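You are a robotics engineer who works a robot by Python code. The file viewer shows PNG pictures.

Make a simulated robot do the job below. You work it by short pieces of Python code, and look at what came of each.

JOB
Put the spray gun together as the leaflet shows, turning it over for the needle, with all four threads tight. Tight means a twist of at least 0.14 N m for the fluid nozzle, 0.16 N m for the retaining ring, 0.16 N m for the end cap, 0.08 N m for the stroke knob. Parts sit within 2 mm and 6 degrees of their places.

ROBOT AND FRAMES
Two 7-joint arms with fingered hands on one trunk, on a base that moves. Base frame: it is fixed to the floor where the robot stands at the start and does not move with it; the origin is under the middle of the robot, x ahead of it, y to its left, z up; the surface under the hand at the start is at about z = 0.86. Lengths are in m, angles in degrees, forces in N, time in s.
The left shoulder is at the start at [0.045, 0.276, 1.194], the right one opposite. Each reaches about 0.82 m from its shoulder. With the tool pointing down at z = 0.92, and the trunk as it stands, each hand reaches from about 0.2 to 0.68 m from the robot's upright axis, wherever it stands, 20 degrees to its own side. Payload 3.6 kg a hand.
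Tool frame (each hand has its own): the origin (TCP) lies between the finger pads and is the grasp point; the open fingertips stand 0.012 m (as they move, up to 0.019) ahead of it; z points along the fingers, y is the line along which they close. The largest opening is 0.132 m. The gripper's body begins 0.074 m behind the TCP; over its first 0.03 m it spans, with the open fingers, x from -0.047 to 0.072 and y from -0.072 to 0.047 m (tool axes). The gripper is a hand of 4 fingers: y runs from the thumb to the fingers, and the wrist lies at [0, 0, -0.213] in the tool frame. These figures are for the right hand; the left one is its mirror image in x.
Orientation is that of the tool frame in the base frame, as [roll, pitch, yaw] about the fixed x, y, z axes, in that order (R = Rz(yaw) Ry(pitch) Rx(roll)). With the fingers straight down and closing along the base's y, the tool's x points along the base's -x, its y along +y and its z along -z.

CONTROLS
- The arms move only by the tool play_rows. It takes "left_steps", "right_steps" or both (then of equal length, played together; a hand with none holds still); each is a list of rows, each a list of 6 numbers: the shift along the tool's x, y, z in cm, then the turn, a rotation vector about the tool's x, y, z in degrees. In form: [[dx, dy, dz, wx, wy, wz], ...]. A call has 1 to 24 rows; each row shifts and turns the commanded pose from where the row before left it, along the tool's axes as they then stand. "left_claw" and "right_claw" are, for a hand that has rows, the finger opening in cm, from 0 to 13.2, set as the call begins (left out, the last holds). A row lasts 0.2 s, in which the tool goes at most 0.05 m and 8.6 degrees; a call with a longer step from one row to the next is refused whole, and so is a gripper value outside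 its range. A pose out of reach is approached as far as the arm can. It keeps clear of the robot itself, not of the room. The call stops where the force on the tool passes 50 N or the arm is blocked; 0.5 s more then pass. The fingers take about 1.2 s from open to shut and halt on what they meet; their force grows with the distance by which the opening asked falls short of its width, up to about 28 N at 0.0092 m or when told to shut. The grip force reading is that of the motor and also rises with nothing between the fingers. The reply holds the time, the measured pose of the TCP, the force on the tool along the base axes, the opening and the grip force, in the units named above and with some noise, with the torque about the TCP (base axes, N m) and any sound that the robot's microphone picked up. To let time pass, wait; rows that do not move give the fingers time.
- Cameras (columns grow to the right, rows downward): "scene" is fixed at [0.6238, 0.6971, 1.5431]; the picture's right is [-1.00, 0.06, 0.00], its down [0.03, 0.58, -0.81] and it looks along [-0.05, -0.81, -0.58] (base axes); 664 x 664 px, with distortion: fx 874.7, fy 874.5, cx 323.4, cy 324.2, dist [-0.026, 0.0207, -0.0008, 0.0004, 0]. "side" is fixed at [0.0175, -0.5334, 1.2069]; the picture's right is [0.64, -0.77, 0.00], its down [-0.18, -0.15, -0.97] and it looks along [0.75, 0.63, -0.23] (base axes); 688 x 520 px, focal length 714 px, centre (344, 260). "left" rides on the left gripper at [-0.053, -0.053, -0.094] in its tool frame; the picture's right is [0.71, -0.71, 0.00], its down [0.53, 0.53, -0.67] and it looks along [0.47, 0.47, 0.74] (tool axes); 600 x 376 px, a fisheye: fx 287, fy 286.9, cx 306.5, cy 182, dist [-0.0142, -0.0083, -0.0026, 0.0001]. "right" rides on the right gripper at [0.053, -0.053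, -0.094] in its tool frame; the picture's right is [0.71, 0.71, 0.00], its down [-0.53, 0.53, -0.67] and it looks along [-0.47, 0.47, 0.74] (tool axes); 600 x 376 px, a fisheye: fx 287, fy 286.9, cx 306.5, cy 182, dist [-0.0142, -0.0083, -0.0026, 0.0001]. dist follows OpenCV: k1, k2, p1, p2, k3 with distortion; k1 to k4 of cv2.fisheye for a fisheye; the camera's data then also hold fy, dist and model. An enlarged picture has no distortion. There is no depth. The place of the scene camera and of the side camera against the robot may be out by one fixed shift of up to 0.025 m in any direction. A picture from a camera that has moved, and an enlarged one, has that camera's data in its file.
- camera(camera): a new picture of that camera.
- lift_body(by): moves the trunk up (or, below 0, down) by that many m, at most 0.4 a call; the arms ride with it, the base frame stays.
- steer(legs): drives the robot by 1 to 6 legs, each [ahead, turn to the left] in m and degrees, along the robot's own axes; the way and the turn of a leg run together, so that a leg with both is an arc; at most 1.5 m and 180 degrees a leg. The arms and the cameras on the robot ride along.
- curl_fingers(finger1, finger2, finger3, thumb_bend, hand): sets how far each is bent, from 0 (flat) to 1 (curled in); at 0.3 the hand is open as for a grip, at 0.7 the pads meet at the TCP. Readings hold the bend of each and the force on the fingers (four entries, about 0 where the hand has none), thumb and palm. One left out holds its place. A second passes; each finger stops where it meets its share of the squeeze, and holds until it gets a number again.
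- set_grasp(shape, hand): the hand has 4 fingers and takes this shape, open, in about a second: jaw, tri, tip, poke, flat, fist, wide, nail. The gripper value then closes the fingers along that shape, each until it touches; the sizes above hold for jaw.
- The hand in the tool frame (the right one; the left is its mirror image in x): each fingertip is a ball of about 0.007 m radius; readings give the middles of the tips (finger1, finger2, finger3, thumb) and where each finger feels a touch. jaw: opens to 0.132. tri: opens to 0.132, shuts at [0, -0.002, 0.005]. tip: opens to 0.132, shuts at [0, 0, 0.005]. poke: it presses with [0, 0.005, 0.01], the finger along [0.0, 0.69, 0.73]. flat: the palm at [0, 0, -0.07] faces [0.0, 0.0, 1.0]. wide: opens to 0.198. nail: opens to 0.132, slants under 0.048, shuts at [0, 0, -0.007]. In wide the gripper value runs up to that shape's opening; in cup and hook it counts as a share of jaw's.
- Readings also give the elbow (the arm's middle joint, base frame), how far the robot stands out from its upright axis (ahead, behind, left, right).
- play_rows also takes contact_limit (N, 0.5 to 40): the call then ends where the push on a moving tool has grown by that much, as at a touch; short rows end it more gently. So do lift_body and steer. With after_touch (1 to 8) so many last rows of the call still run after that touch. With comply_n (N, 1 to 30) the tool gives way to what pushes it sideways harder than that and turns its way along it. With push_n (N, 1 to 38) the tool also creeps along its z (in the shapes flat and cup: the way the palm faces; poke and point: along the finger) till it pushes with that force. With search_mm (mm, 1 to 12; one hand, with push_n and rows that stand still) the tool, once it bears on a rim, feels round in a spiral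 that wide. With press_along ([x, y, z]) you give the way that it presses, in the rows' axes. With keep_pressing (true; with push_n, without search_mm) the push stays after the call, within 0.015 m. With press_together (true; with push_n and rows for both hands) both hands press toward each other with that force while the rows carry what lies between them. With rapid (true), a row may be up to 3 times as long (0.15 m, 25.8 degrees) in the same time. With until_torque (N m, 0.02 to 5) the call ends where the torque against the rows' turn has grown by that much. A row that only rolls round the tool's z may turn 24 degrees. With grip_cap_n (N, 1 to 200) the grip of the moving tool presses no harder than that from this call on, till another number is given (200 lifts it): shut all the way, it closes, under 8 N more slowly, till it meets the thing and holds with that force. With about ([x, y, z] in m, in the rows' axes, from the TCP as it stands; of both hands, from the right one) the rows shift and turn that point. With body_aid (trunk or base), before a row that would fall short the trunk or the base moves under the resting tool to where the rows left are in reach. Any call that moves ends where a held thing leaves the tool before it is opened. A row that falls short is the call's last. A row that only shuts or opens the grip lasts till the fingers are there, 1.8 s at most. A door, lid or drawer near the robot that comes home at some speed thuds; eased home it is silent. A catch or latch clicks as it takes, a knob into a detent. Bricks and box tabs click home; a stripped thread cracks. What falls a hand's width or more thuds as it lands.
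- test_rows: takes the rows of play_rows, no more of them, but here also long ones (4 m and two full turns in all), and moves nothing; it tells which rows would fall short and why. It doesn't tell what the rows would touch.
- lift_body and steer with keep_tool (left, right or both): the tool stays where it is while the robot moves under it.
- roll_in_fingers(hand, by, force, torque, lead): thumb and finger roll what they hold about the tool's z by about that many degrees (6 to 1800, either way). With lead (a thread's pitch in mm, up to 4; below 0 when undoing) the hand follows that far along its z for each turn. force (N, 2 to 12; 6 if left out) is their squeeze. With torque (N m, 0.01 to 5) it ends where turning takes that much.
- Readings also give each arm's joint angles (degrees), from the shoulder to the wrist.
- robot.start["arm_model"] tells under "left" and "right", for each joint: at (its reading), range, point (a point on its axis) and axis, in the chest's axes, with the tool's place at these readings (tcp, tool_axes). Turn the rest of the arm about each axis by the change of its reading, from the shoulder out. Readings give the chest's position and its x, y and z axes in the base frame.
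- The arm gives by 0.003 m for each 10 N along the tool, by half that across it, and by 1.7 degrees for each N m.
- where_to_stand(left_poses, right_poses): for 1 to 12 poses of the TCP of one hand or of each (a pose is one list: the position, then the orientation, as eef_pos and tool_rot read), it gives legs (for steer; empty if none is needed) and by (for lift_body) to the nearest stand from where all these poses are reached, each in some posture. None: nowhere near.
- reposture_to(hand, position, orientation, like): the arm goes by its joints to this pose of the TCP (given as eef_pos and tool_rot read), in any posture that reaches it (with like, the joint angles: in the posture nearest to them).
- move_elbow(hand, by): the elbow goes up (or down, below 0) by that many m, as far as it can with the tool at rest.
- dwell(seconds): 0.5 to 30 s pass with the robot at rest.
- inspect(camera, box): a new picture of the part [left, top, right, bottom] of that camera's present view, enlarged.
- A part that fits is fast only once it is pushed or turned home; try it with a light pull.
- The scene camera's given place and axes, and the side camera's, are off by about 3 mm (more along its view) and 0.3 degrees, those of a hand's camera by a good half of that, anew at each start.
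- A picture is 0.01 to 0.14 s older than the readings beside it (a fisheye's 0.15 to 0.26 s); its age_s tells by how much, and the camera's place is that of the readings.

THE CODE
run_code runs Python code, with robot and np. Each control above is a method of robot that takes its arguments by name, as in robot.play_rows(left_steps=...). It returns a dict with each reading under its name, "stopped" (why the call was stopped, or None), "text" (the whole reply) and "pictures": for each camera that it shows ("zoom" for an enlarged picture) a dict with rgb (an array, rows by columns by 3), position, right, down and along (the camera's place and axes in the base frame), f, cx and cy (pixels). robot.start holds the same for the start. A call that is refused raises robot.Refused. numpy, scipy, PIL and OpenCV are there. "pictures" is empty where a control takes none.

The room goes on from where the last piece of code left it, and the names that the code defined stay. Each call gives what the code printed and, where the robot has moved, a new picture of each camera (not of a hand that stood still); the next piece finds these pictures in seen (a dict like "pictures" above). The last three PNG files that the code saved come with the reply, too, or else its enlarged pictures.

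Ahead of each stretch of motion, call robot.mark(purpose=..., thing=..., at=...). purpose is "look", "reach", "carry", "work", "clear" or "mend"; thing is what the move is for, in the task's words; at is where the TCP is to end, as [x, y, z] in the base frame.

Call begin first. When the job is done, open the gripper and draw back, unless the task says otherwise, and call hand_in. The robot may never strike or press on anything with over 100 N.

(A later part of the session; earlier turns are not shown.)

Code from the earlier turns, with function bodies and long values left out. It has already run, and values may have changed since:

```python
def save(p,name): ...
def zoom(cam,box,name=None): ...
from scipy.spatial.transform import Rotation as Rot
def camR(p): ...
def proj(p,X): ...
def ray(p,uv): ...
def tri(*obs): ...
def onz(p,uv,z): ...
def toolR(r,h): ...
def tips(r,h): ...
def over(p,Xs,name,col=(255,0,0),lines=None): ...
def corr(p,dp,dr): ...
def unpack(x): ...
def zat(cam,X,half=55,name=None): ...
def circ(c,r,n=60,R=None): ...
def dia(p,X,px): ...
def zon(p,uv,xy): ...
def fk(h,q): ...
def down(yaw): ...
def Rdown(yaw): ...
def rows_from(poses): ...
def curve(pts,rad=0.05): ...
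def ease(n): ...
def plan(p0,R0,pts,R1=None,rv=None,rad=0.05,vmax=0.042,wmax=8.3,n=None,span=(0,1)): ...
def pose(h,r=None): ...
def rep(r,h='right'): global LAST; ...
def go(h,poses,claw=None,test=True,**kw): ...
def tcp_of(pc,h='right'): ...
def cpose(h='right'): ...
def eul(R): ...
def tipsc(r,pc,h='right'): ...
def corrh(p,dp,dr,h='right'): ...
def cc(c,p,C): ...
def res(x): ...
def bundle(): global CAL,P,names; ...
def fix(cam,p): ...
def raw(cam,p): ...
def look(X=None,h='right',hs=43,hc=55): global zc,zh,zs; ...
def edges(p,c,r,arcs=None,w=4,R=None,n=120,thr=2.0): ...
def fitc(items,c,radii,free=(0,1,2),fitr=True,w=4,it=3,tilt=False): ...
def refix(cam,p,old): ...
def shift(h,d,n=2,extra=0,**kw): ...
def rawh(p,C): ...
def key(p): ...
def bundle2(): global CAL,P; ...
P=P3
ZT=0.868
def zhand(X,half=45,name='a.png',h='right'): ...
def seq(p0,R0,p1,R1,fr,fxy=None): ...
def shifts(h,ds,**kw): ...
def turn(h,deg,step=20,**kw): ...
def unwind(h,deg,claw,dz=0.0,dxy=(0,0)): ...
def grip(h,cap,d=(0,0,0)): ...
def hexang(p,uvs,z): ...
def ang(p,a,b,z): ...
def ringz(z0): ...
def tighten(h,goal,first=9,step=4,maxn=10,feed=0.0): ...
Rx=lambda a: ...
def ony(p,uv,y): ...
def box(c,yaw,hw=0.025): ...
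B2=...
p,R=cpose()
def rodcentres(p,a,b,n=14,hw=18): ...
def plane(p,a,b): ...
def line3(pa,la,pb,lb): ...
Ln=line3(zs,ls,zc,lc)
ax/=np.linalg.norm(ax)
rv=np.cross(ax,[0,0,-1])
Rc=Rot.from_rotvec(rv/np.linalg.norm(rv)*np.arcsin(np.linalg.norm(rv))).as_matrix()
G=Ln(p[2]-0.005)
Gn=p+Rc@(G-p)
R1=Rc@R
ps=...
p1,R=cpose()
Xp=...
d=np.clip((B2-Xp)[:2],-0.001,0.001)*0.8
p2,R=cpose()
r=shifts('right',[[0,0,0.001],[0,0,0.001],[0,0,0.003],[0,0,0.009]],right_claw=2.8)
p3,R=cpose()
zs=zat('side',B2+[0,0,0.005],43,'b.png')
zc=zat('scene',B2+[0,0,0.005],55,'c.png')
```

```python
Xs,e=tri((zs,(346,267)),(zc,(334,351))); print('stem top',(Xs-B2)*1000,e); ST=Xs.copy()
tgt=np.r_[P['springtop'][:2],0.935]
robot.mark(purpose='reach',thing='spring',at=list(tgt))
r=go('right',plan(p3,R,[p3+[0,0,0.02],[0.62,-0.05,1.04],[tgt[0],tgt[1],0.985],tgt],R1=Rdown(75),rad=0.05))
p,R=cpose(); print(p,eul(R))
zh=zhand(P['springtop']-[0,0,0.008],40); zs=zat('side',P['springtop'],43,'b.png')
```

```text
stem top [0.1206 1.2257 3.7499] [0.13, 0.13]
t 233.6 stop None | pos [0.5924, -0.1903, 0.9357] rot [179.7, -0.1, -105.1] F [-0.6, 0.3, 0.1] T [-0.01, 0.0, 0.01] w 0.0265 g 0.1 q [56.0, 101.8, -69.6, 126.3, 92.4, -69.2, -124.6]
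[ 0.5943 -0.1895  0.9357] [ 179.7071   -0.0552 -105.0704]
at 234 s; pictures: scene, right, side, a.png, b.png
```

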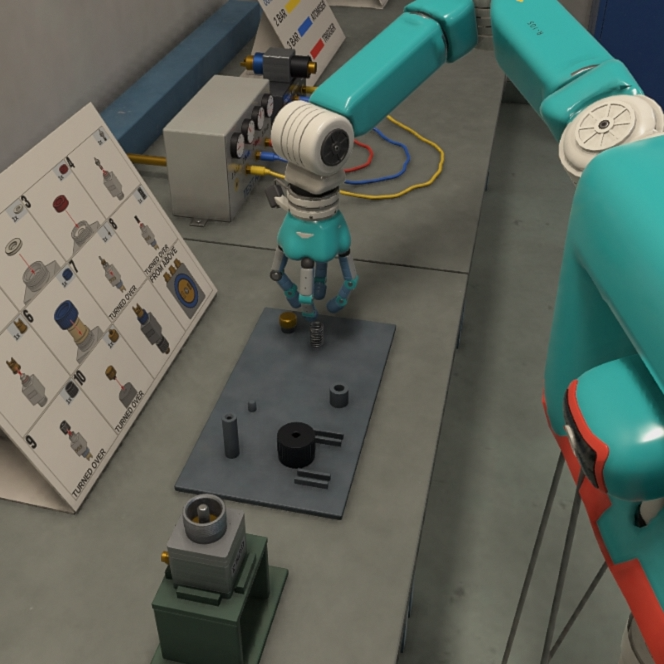

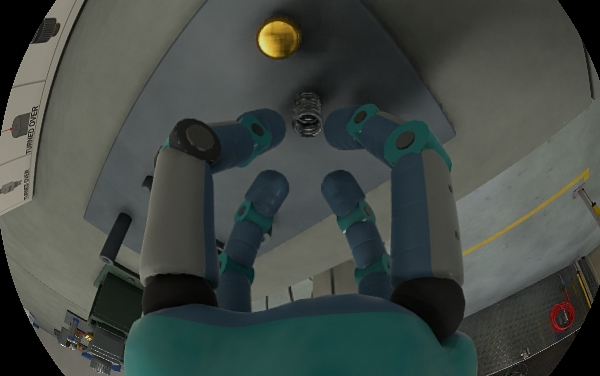

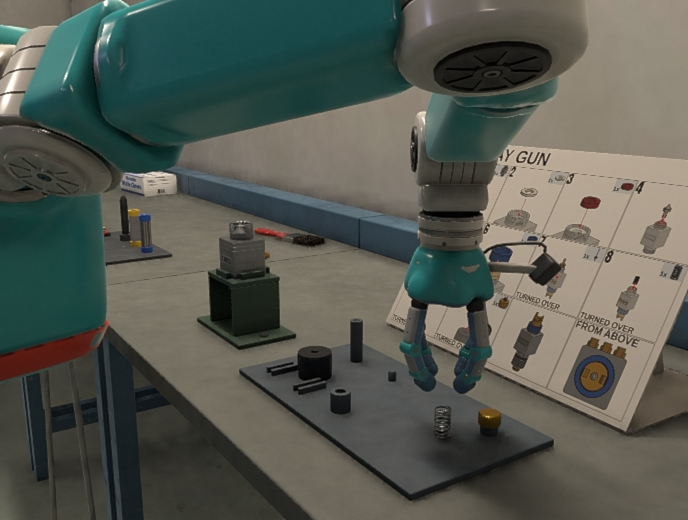

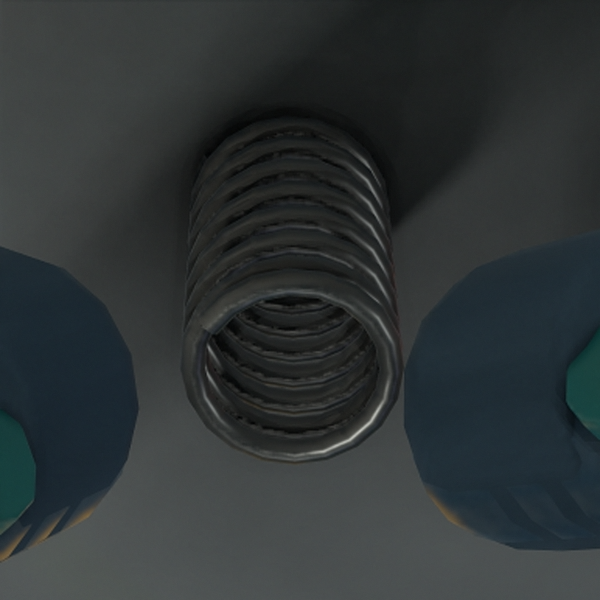

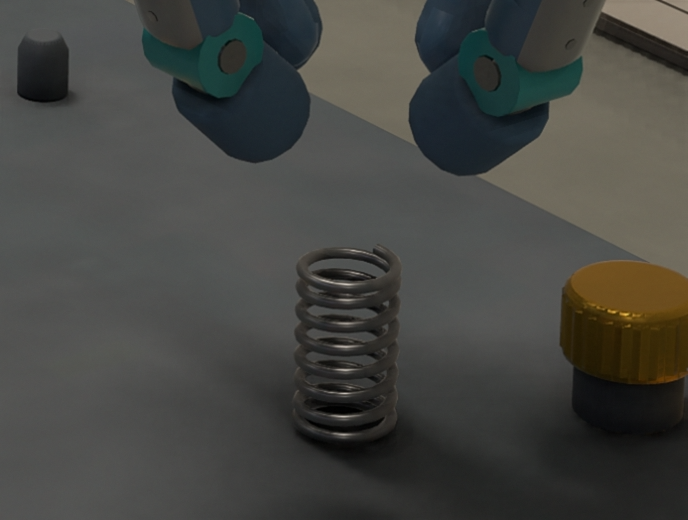

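```python
Xs=onz(zh,(292,372),P['springtop'][2]); print(Xs,P['springtop'],R.T@(Xs-p))
c=Xs-R@[-0.0007,0.0005,0]; tgt=np.r_[c[:2],0.8972]
robot.mark(purpose='reach',thing='spring',at=list(tgt))
r=go('right',seq(p,R,tgt,Rdown(75),[0.15,0.4,0.65,0.85,0.96,1.0]),claw=2.3); print(r['right_fingertips'],r['right_finger forces'])
p,R=cpose(); print(p,eul(R)); look(P['springtop']-[0,0,0.008],hs=43)
```

```text
[ 0.5921 -0.1879  0.897 ] [ 0.5913 -0.1885  0.897 ] [-0.001   0.0024  0.0387]
t 235.1 stop None | pos [0.5915, -0.1908, 0.8969] rot [-179.8, 0.0, -104.6] F [0.1, -0.3, -0.3] T [-0.01, -0.01, 0.02] w 0.0229 g 0.1 q [51.8, 98.9, -71.8, 125.6, 86.3, -64.6, -122.8]
[[0.0184, 0.0, 0.0047], [0.0002, 0.0182, 0.0044], [-0.0179, -0.0004, 0.0055], [-0.0002, -0.0177, 0.0047]] [0.0, 0.0, 0.0, 0.0, 0.0, 0.2]
[ 0.5914 -0.1878  0.8974] [-179.917    -0.0254 -104.6097]
at 235 s; pictures: scene, right, side, a.png, b.png, c.png
```

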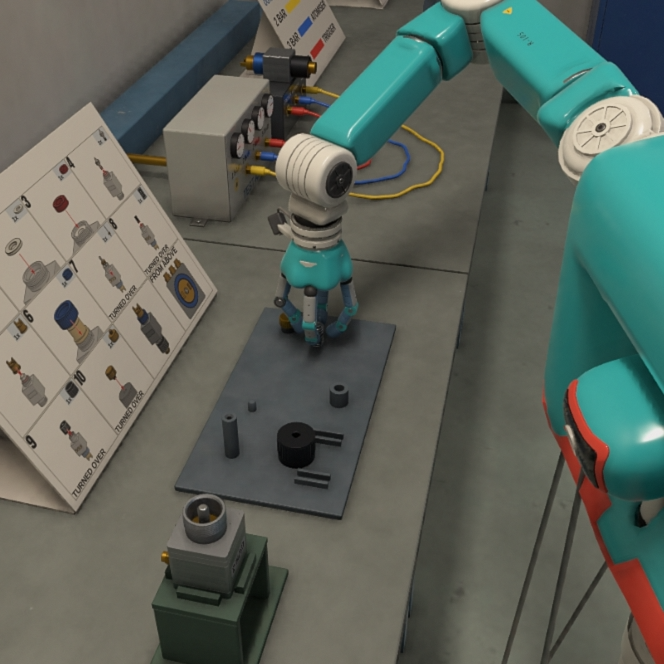

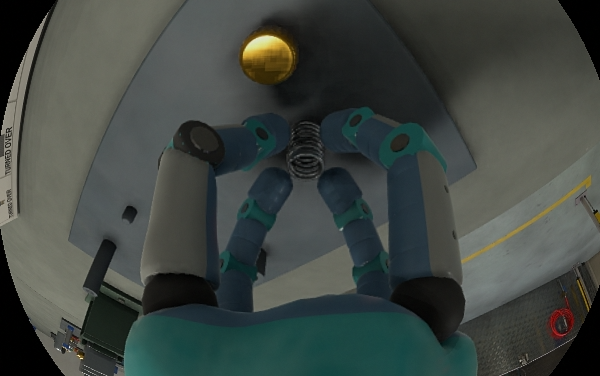

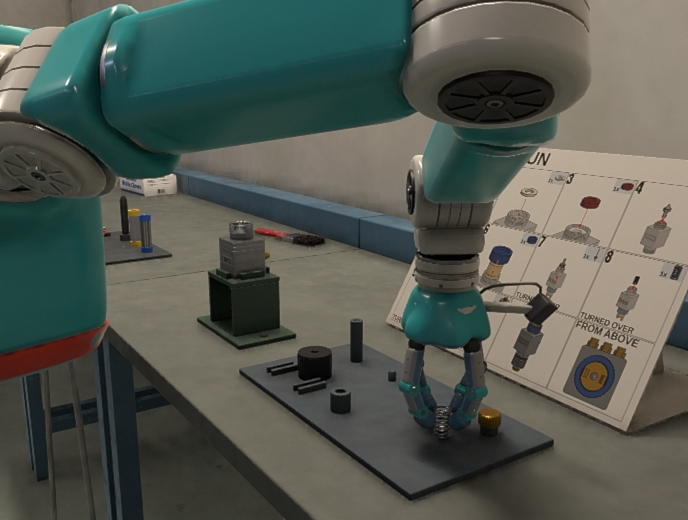

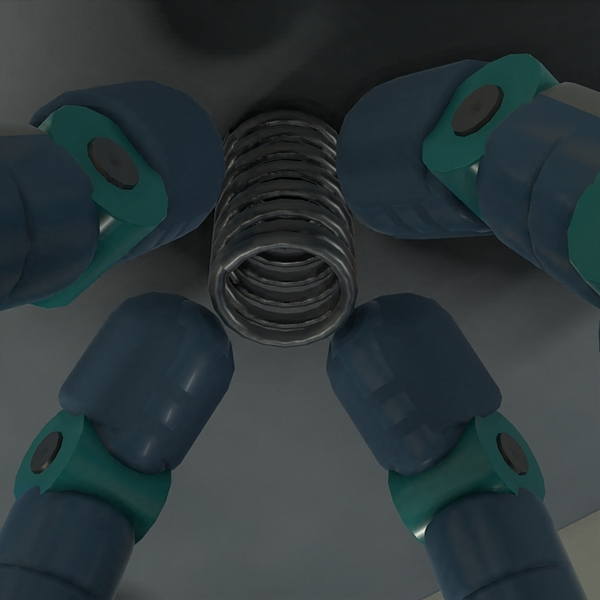

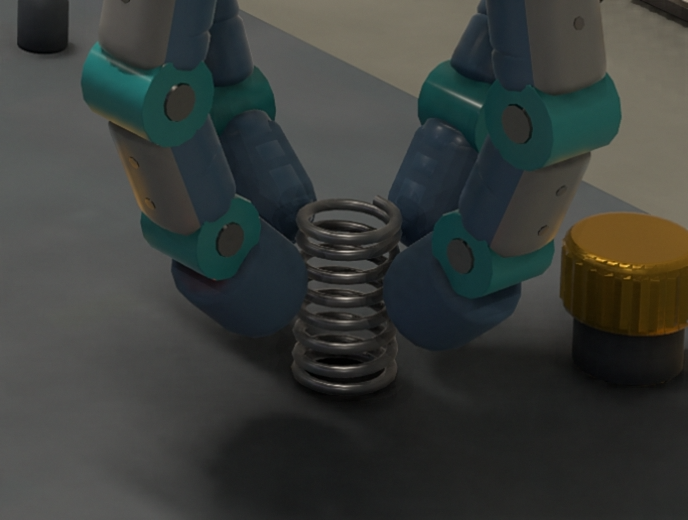

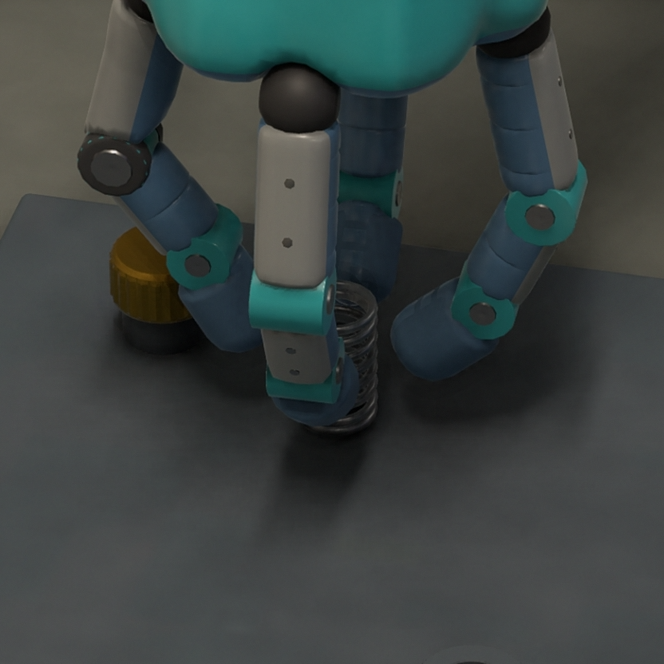

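```python
r=grip('right',5,(0.0003,-0.0003,0.0))
if min(np.array(r['right_finger forces'])[[0,1,2,4]])<1.5:
    r=rep(robot.play_rows(right_steps=[[0]*6]*2)); print(r['right_finger forces'])
p,R=cpose()
tgt=np.r_[ST[0]-0.0008,ST[1]-0.0008,ST[2]+0.0035+(p[2]-ZT)]
robot.mark(purpose='carry',thing='spring',at=list(tgt))
r=go('right',plan(p,R,[[p[0],p[1],1.0],[0.65,0.05,1.09],[tgt[0],tgt[1],1.095],tgt],R1=Rdown(62),rad=0.05,vmax=0.038,span=(0.15,0.9)))
print(r['right_fingertips'],r['right_finger forces']); p,R=cpose(); print(p,eul(R))
look(B2+[0,0,0.015])
```

```text
t 236.4 stop None | pos [0.591, -0.1898, 0.8966] rot [-179.9, 0.0, -104.6] F [-0.1, 0.4, 0.3] T [-0.01, -0.01, 0.0] w 0.0146 g 4.9 q [51.8, 98.7, -71.9, 125.5, 86.3, -64.5, -122.8]
   ff [4.7, 4.6, 4.5, 0.1, 4.0, 0.0] [[0.0129, 0.0, 0.0053], [0.0, 0.0134, 0.0052], [-0.0125, 0.0, 0.0053], [0.0006, -0.0135, 0.0041]]
t 240.3 stop None | pos [0.7035, 0.2201, 1.0524] rot [-180.0, 0.0, -118.1] F [-0.3, 1.0, -0.2] T [0.03, 0.02, 0.0] w 0.0142 g 5.4 q [97.6, 30.3, -71.7, 87.2, 99.6, -93.1, -73.1]
[[0.0129, 0.0, 0.0053], [0.0, 0.0134, 0.0052], [-0.0125, 0.0, 0.0053], [-0.0006, -0.0126, 0.0056]] [4.5, 4.3, 4.0, 0.1, 3.9, 0.0]
[0.7041 0.2202 1.0525] [ 179.9603    0.0403 -118.015 ]
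at 240 s; pictures: scene, right, side, a.png, b.png, c.png
```

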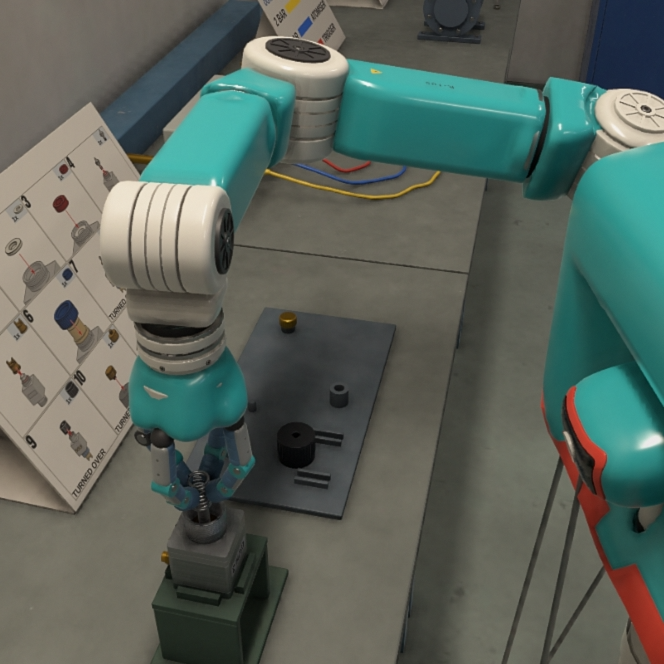

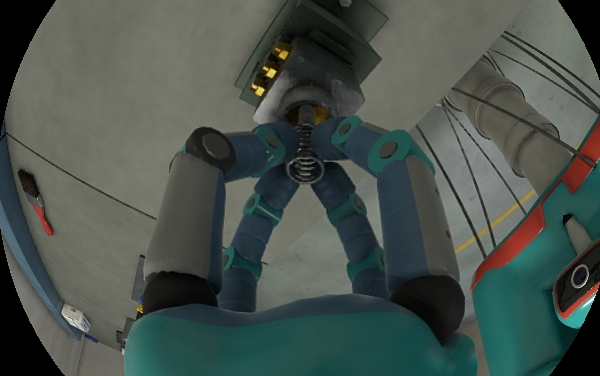

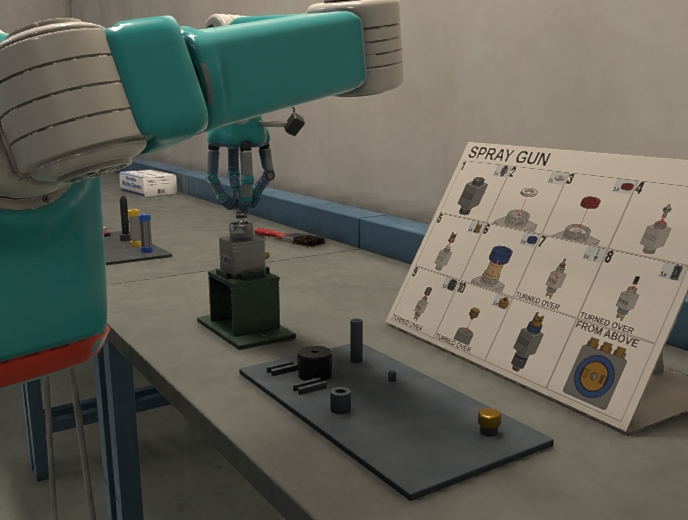

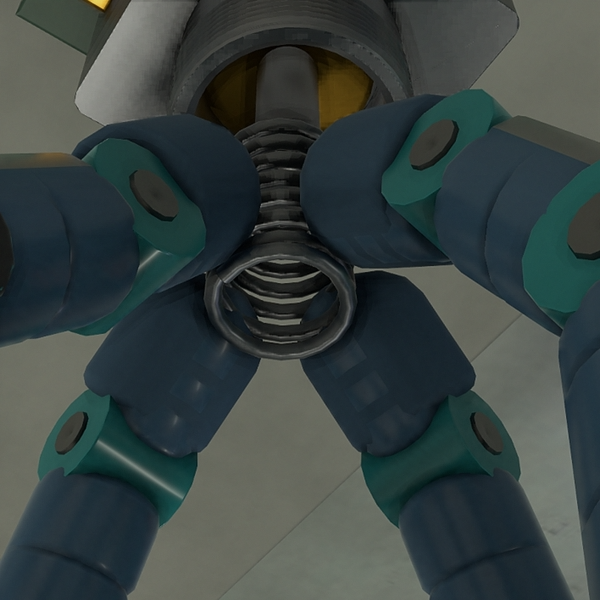

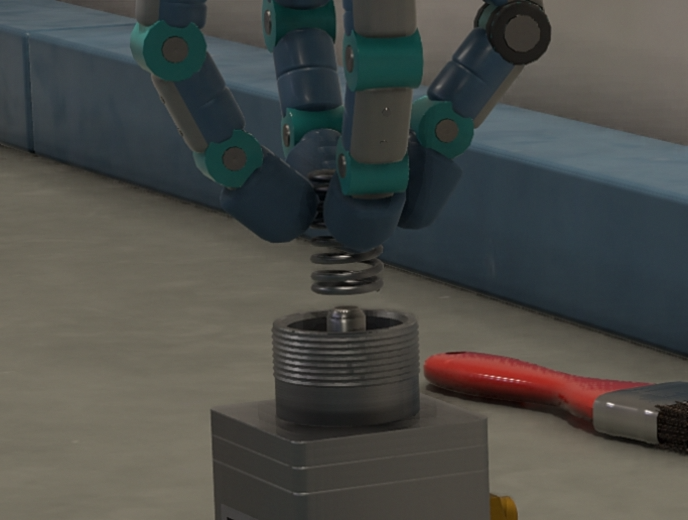

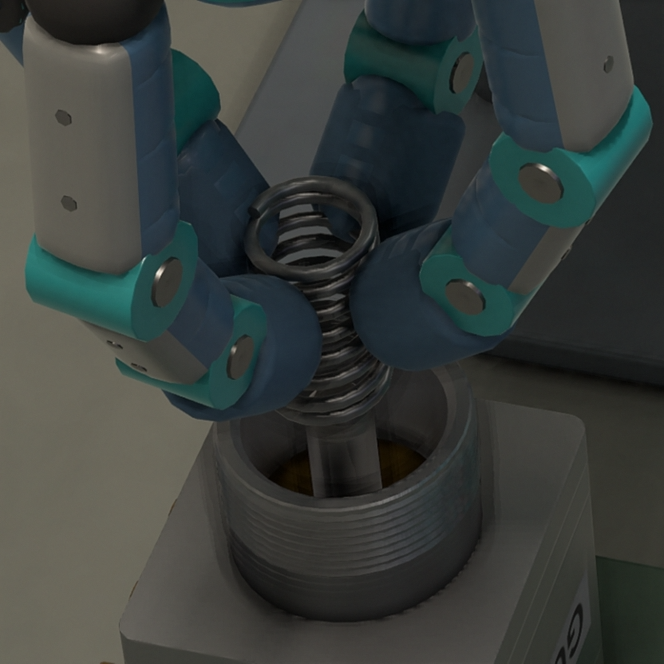

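```python
Xb,e=tri((zs,(347,286)),(zc,(330,375))); print((Xb-ST)*1000,(Xb-B2)*1000,e)
d=((ST+B2)/2-Xb)[:2]
robot.mark(purpose='carry',thing='spring',at=list(p+[d[0],d[1],-0.023]))
r=shifts('right',[[d[0],d[1],-0.002]]+[[0,0,-0.0053]]*4,contact_limit=3); print(r['right_finger forces'])
p1,R=cpose(); print(p1,(p1-p)*1000)
if p1[2]<1.034:
    robot.mark(purpose='clear',thing='spring',at=list(p1+[0,0,0.014]))
    r=shifts('right',[[0,0,0],[0,0,0.001],[0,0,0.003],[0,0,0.01]],right_claw=5.2)
p3,R=cpose()
zh=fix('right',zoom('right',[235,80,385,220],'a.png')); zs=zat('side',B2+[0,0,0.005],43,'b.png'); zc=zat('scene',B2+[0,0,0.005],55,'c.png')
```

```text
[0.9173 0.5225 5.2889] [1.0379 1.7481 9.0388] [0.23, 0.23]
t 242.1 stop stopped in row 5 (right hand): the force on the tool changed by as much as was asked; the commanded pose now lies on the row's line, as far along as the tool got | pos [0.7018, 0.2179, 1.0309] rot [-180.0, 0.0, -118.1] F [0.6, -0.1, 2.0] T [-0.03, -0.03, 0.0] w 0.0142 g 5.0 q [95.6, 30.2, -72.7, 88.7, 97.6, -91.5, -72.3]
[5.2, 4.6, 4.5, 0.1, 6.6, 0.0]
[0.7028 0.2193 1.0304] [ -1.3135  -0.8816 -22.1217]
t 244.3 stop None | pos [0.7021, 0.2181, 1.0444] rot [-180.0, 0.0, -118.1] F [1.0, 0.1, -1.0] T [0.0, 0.01, 0.06] w 0.0522 g 0.1 q [96.6, 30.4, -71.7, 88.3, 98.7, -92.7, -72.5]
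at 244 s; pictures: scene, right, side, a.png, b.png, c.png
```

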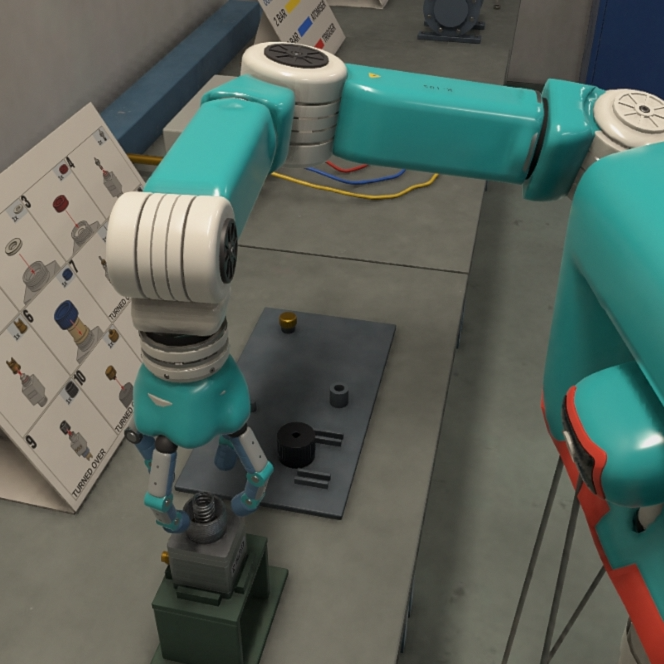

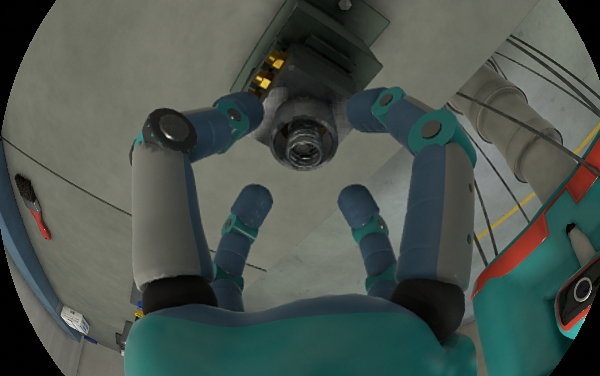

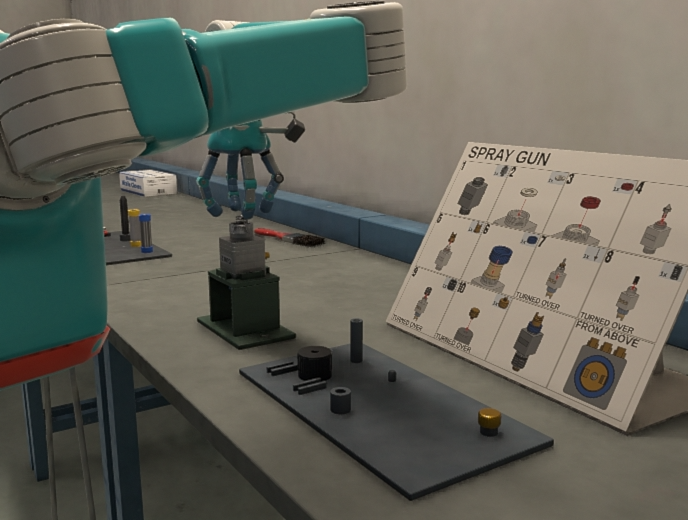

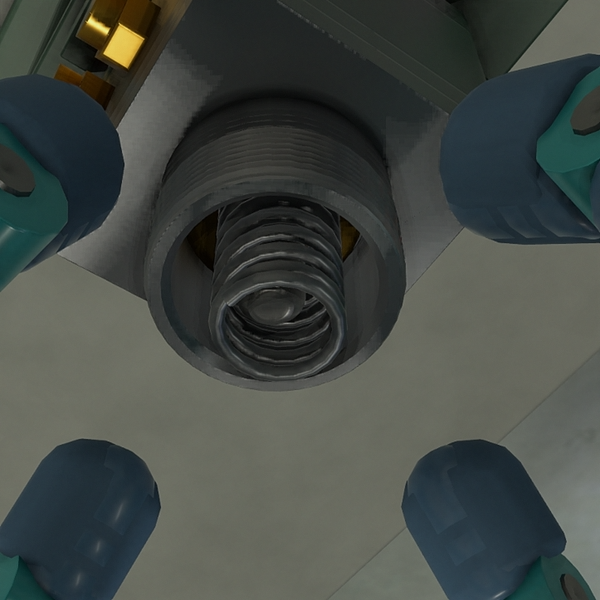

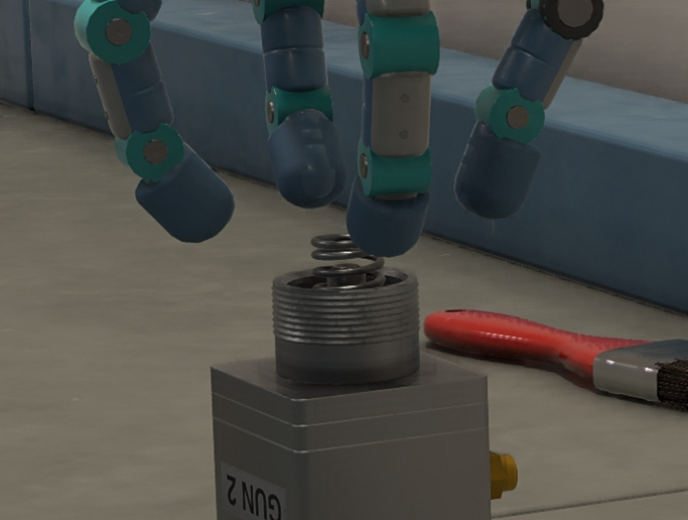

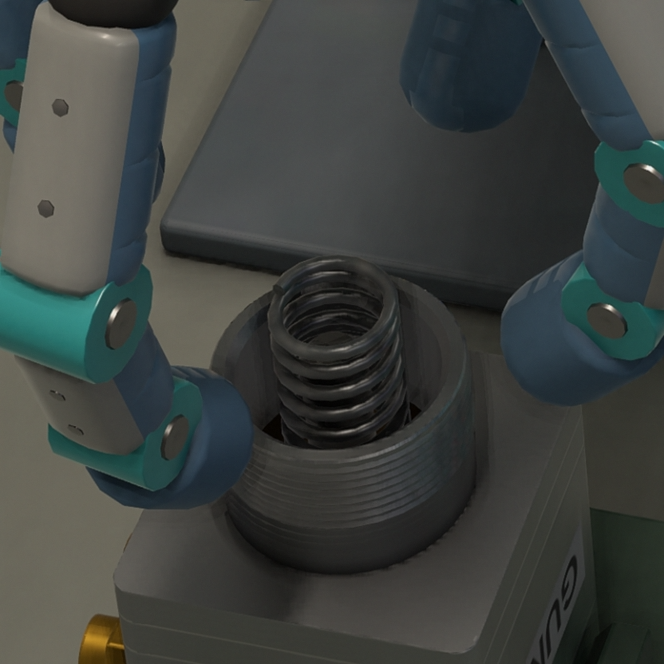

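```python
Xs,e=tri((zs,(346,241)),(zc,(334,308))); print('spring top',(Xs-B2)*1000,e)
tgt=np.r_[P['endcaptop'][:2],0.94]
robot.mark(purpose='reach',thing='end cap',at=list(tgt))
r=go('right',plan(p3,R,[p3+[0,0,0.025],[0.635,0.05,1.04],[tgt[0],tgt[1],0.99],tgt],R1=Rdown(128),rad=0.05,span=(0.05,0.95)))
p,R=cpose(); print(p,eul(R))
zh=zhand(P['endcaptop']-[0,0,0.005],58)
X,rr=fitc([(zh,0,0,None)],P['endcaptop'],[0.0048],free=(0,1),w=16); print((X-P['endcaptop'])*1000); over(zh,[X],'a.png',lines=[circ(X,rr[0]),circ(X,0.02)])
```

```text
spring top [-0.4855 -0.0221 10.2463] [0.07, 0.07]
t 247.0 stop None | pos [0.6266, 0.0094, 0.9421] rot [179.9, -0.4, -52.0] F [-0.1, -0.7, 0.4] T [-0.02, 0.0, -0.02] w 0.0522 g 0.1 q [70.7, 66.3, -69.2, 127.1, 86.4, -85.7, -141.0]
[0.6276 0.0104 0.942 ] [179.8784  -0.4202 -51.9636]
fit [625.05  11.67 898.98] dia [8.88] n [100] med 0.52 
[-0.1333  0.4525  0.    ]
at 247 s; pictures: scene, right, side, a.png
```

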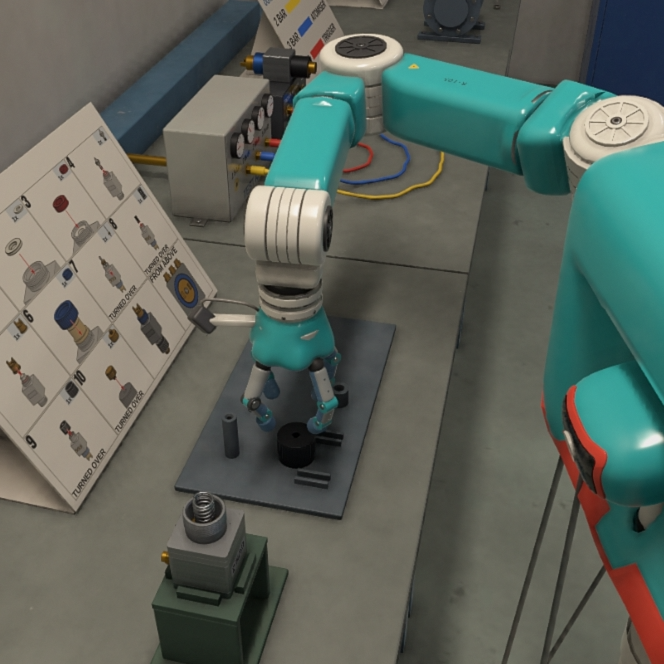

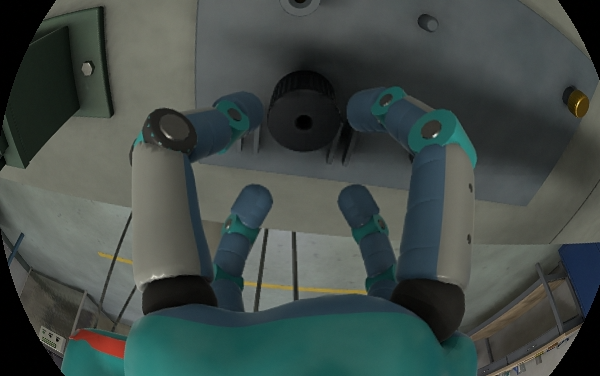

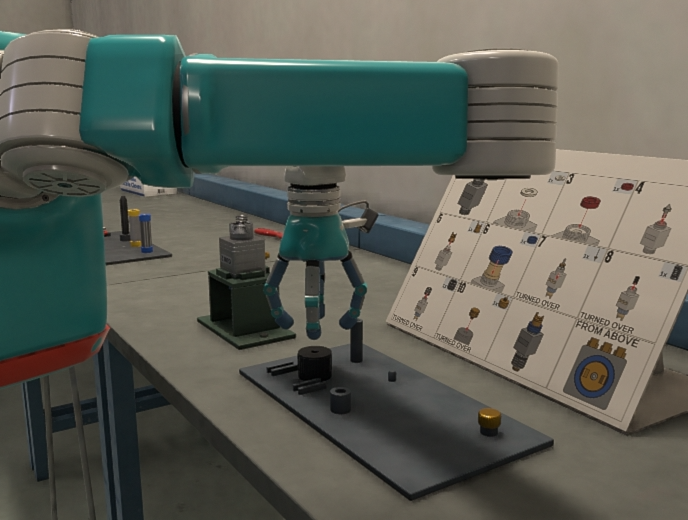

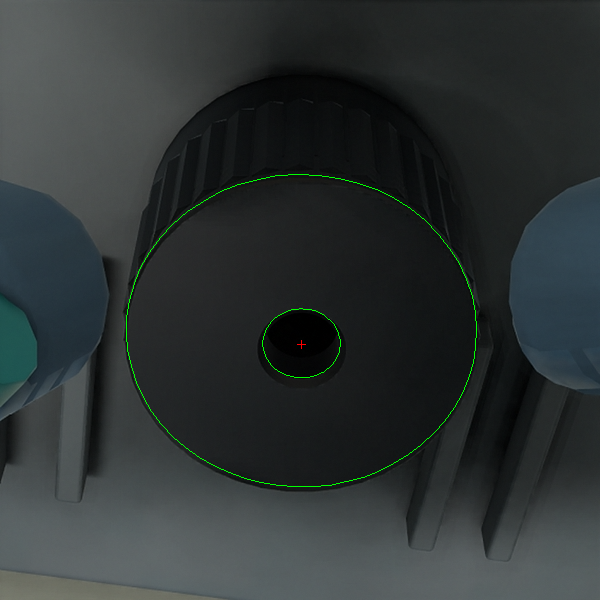

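```python
tgt=np.r_[X[:2],0.8935]
robot.mark(purpose='reach',thing='end cap',at=list(tgt))
r=go('right',seq(p,R,tgt,Rdown(128),[0.15,0.4,0.65,0.85,0.96,1.0])); print(r['right_finger forces'])
p,R=cpose(); zh=fix('right',zoom('right',[235,105,385,235],'a.png')); X2,_=fitc([(zh,0,0,[(200,340)])],np.r_[X[:2],P['endcaptop'][2]],[0.02],free=(0,1),fitr=False,w=10); o=R.T@(X2-p); print(o)
if np.hypot(o[0]+0.0007,o[1]-0.0005)<0.003:
    r=grip('right',12,(0.6*(o[0]+0.0007),0.6*(o[1]-0.0005),0))
    r=rep(robot.play_rows(right_steps=[[0]*6])) if min(np.array(r['right_finger forces'])[[0,1,2,4]])<3 else r
    p,R=cpose(); dze=p[2]-ZT; print(p,dze)
    tgt=np.r_[B2[0]-0.001,B2[1]-0.0008,B2[2]+0.004+dze]
    robot.mark(purpose='carry',thing='end cap',at=list(tgt))
    r=go('right',plan(p,R,[[p[0],p[1],1.0],[0.665,0.12,1.095],[tgt[0],tgt[1],1.095],tgt],R1=Rdown(153),rad=0.04,vmax=0.036,span=(0.15,0.9)))
    print(r['right_fingertips'],r['right_finger forces']); p,R=cpose(); print(p,eul(R))
    look(B2+[0,0,0.015])
```

```text
t 248.5 stop None | pos [0.6238, 0.0112, 0.8939] rot [-179.9, 0.0, -52.0] F [0.1, 0.0, -0.4] T [0.0, -0.02, -0.01] w 0.0522 g 0.1 q [65.5, 63.9, -72.5, 125.7, 79.0, -81.9, -140.9]
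[0.1, 0.0, 0.0, 0.1, 0.0, 0.0]
fit [625.33  11.27 898.98] dia [40.] n [37] med 0.4 
[-0.0004  0.0003 -0.0043]
t 249.8 stop None | pos [0.6239, 0.011, 0.8939] rot [-179.9, 0.0, -52.0] F [0.2, 0.9, -0.9] T [0.02, -0.01, 0.01] w 0.0345 g 8.2 q [65.5, 64.0, -72.5, 125.7, 79.1, -81.9, -140.9]
   ff [7.2, 7.6, 6.1, 0.0, 8.1, 0.0] [[0.0243, -0.0001, 0.0048], [0.0, 0.0247, 0.0051], [-0.0242, 0.0, 0.0051], [-0.0005, -0.0227, 0.0046]]
[0.6259 0.0109 0.8947] 0.026669817312773292
t 252.9 stop None | pos [0.702, 0.2186, 1.0463] rot [179.8, 0.2, -27.2] F [0.4, -0.5, -0.1] T [0.01, 0.0, -0.03] w 0.0345 g 7.9 q [93.5, 29.1, -67.7, 88.1, 95.6, -96.1, -162.8]
[[0.0243, -0.0001, 0.0048], [0.0, 0.0247, 0.0051], [-0.0242, 0.0, 0.0051], [-0.0005, -0.0227, 0.0046]] [7.6, 8.5, 7.2, 0.1, 9.2, 0.1]
[0.7025 0.2209 1.0463] [179.8322   0.1351 -27.2781]
at 253 s; pictures: scene, right, side, a.png, b.png, c.png
```

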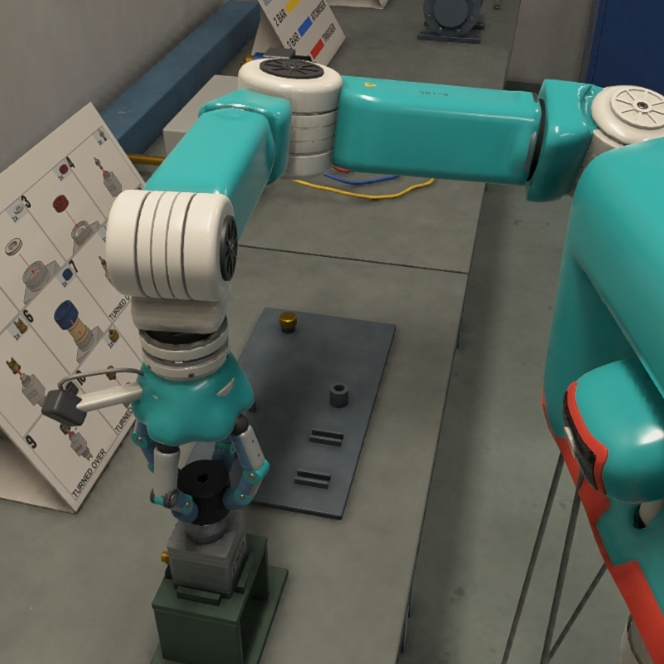

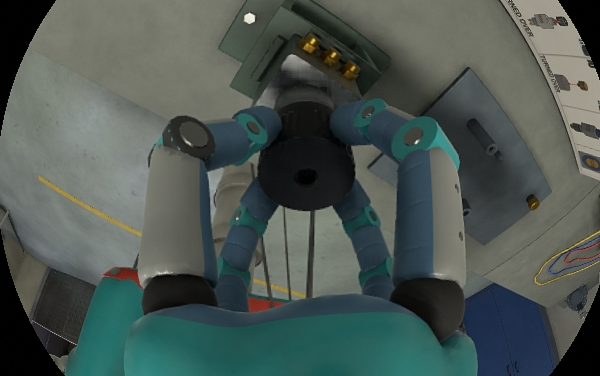

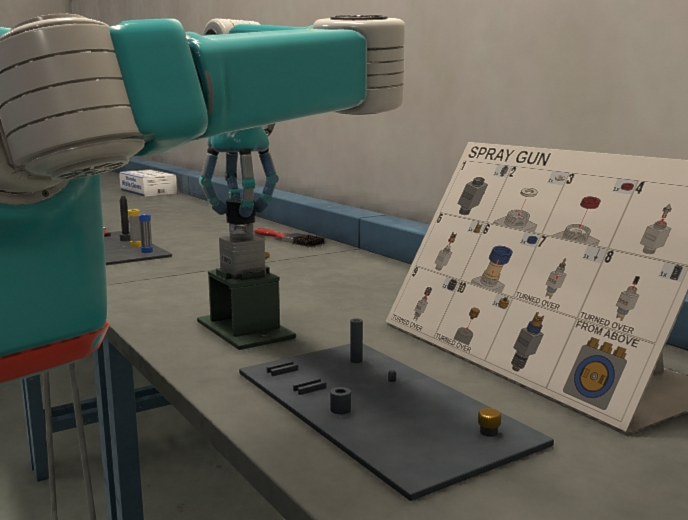

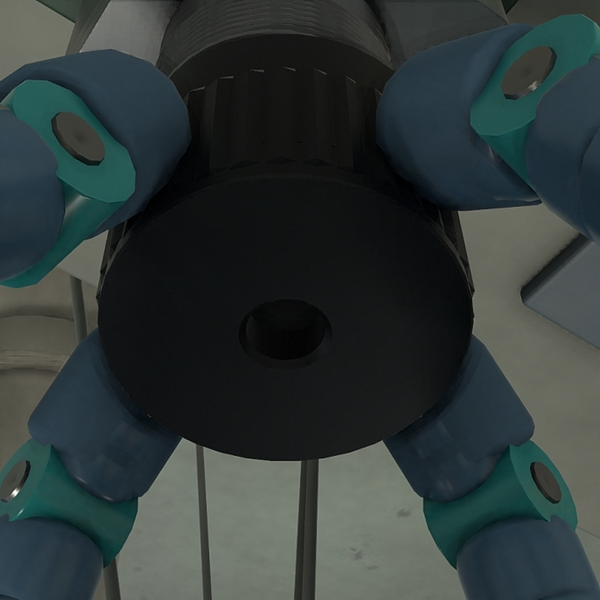

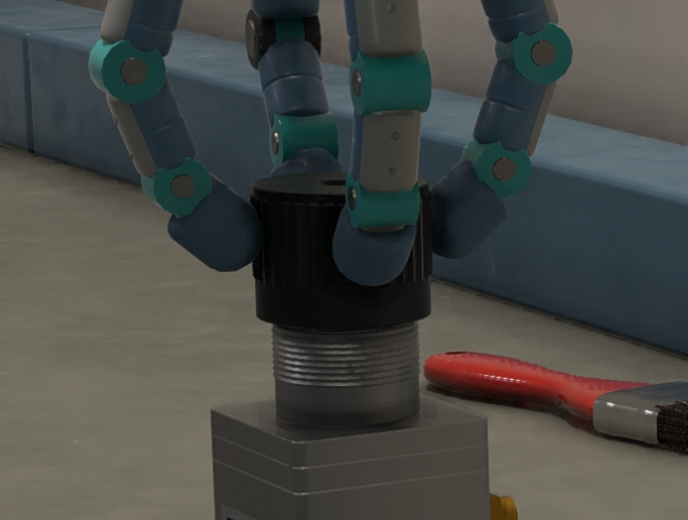

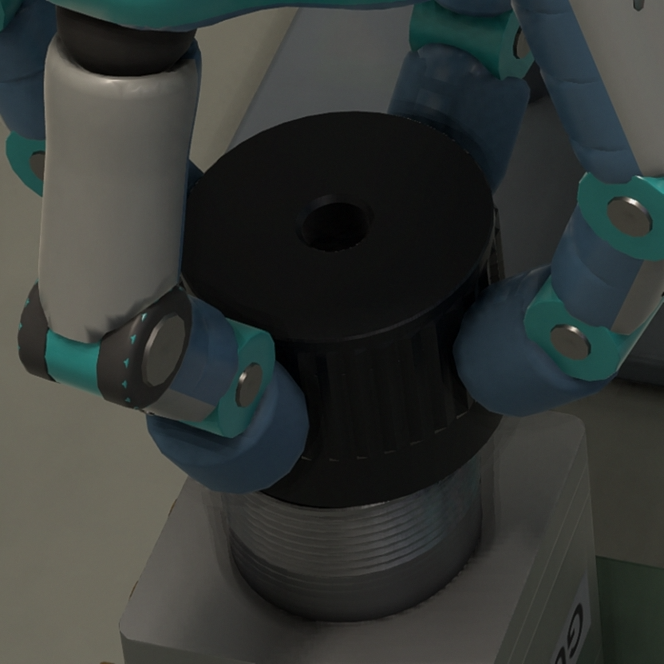

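```python
print(p, eul(R), B2)
from PIL import Image
Image.fromarray(zs['rgb']).save('a.png'); Image.fromarray(zc['rgb']).save('b.png'); Image.fromarray(zh['rgb']).save('c.png')
```

```text
[0.7025 0.2209 1.0463] [179.8322   0.1351 -27.2781] [0.7037 0.2204 1.0174]
at 253 s; pictures: a.png, b.png, c.png
```

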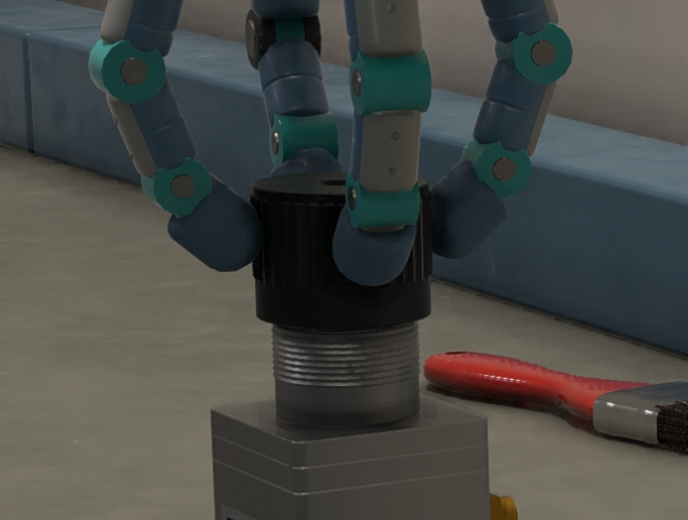

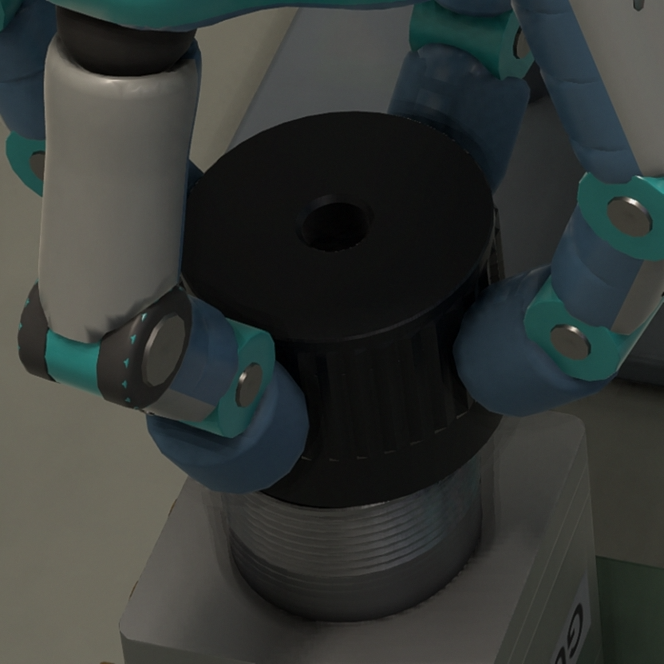

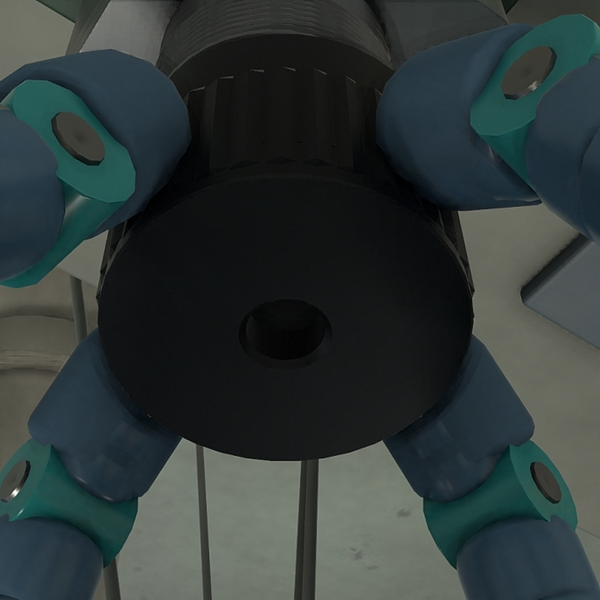

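```python
c0=np.array([0.7035,0.2204,1.0198])
over(zs,None,'a.png',lines=[circ(c0,0.0202),circ(c0+[0,0,0.031],0.0202),circ(B2-[0,0,0.0207],0.017)])
over(zc,None,'b.png',lines=[circ(c0,0.0202),circ(c0+[0,0,0.031],0.0202),circ(B2-[0,0,0.0207],0.017)])
```

```text
at 253 s; pictures: a.png, b.png
```

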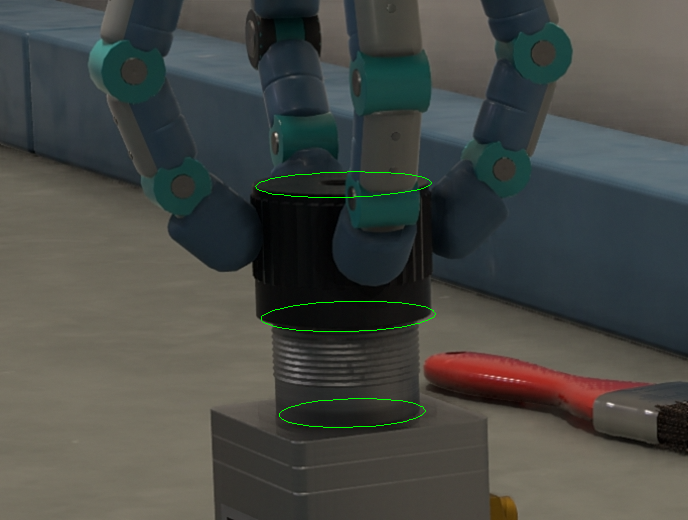

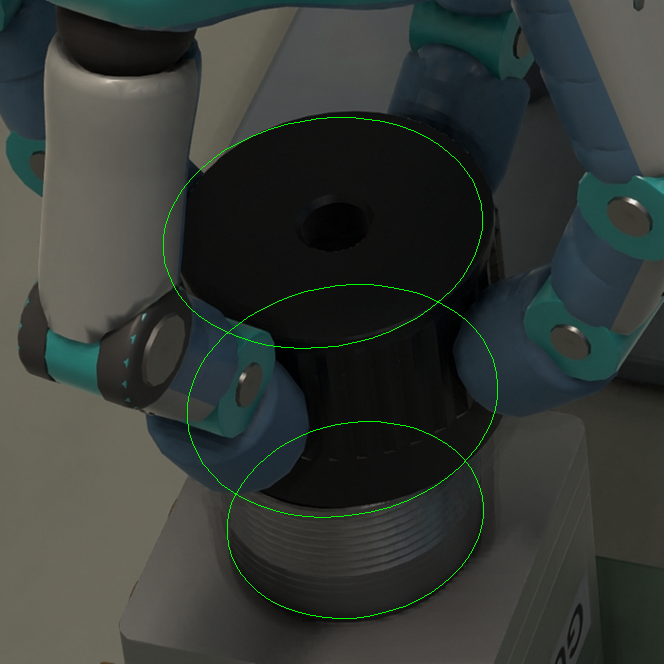

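```python
cb,rb=fitc([(zs,0,0,[(5,175)]),(zc,0,0,[(0,15),(40,115)])],[0.7022,0.2204,1.0200],[0.0202],fitr=False,w=6)
ct,rt=fitc([(zs,0,0,[(185,260)]),(zc,0,0,[(210,285),(320,355),(10,100)]),(zh,0,0,[(200,340),(50,130)])],[0.7021,0.2204,1.0510],[0.020],w=6)
cf,rf=fitc([(zs,0,0,[(5,175)]),(zc,0,0,[(20,160)])],B2-[0.0004,0,0.0207],[0.017],fitr=False,w=5)
over(zs,None,'a.png',lines=[circ(cb,rb[0]),circ(ct,rt[0]),circ(cf,0.017)])
over(zc,None,'b.png',lines=[circ(cb,rb[0]),circ(ct,rt[0]),circ(cf,0.017)])
```

```text
fit [ 702.17  219.74 1019.95] dia [40.4] n [31, 13] med 0.63 
fit [ 702.17  219.94 1051.35] dia [40.46] n [17, 57, 16] med 0.36 
fit [703.47 221.32 997.04] dia [34.] n [37, 41] med 0.49
at 253 s; pictures: a.png, b.png
```

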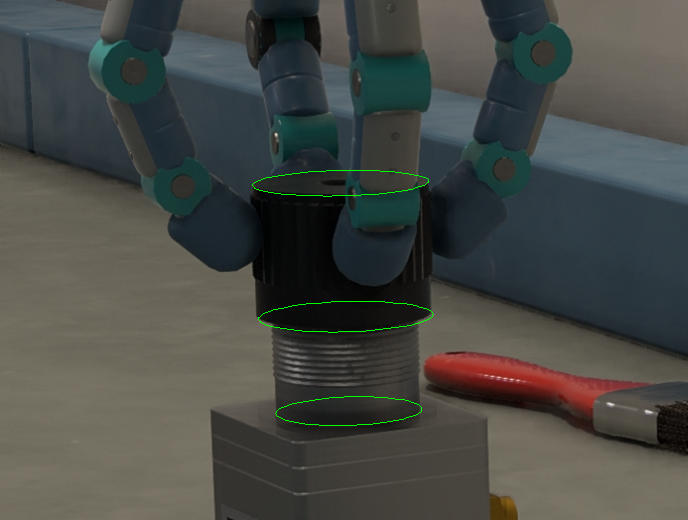

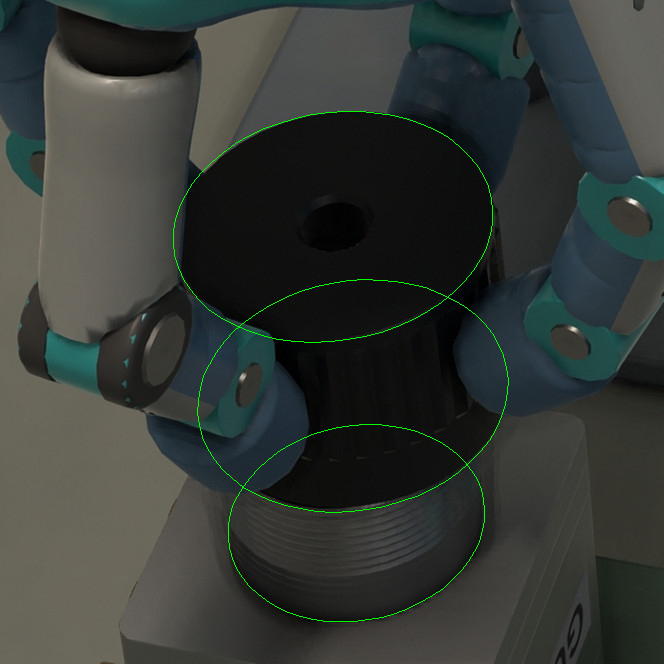

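```python
robot.mark(purpose='carry',thing='end cap',at=[0.7036,0.2216,1.040])
r=shifts('right',[[0.0011,0.0008,-0.0008]]+[[0,0,-0.0012]]*6,contact_limit=4)
print(r['text'][:300])
look(B2+[0,0,0.015])
```

```text
t 254.8 stop None | pos [0.703, 0.2201, 1.0382] rot [179.9, 0.3, -27.2] F [1.9, 0.7, -0.7] T [0.04, -0.03, 0.0] w 0.0348 g 8.6 q [92.8, 28.7, -68.1, 87.9, 94.9, -95.5, -163.0]
clock: 254.8
left_eef_pos: [0.5394, 0.6017, 1.0493]
left_tool_rot: [179.8, 0.0, 179.9]
left_wrist_force: [0.1, -0.2, -0.7]
left_wrist_torque: [-0.01, 0.01, -0.01]
left_gripper_width: 0.074
left_grasp_force: 0.0
left_shape: jaw
left_bend: [0.47, 0.47, 0.47, 0.48]
left_finger forces: [0.0, 0.0, 0.1, 0
at 255 s; pictures: scene, right, side, a.png, b.png, c.png
```

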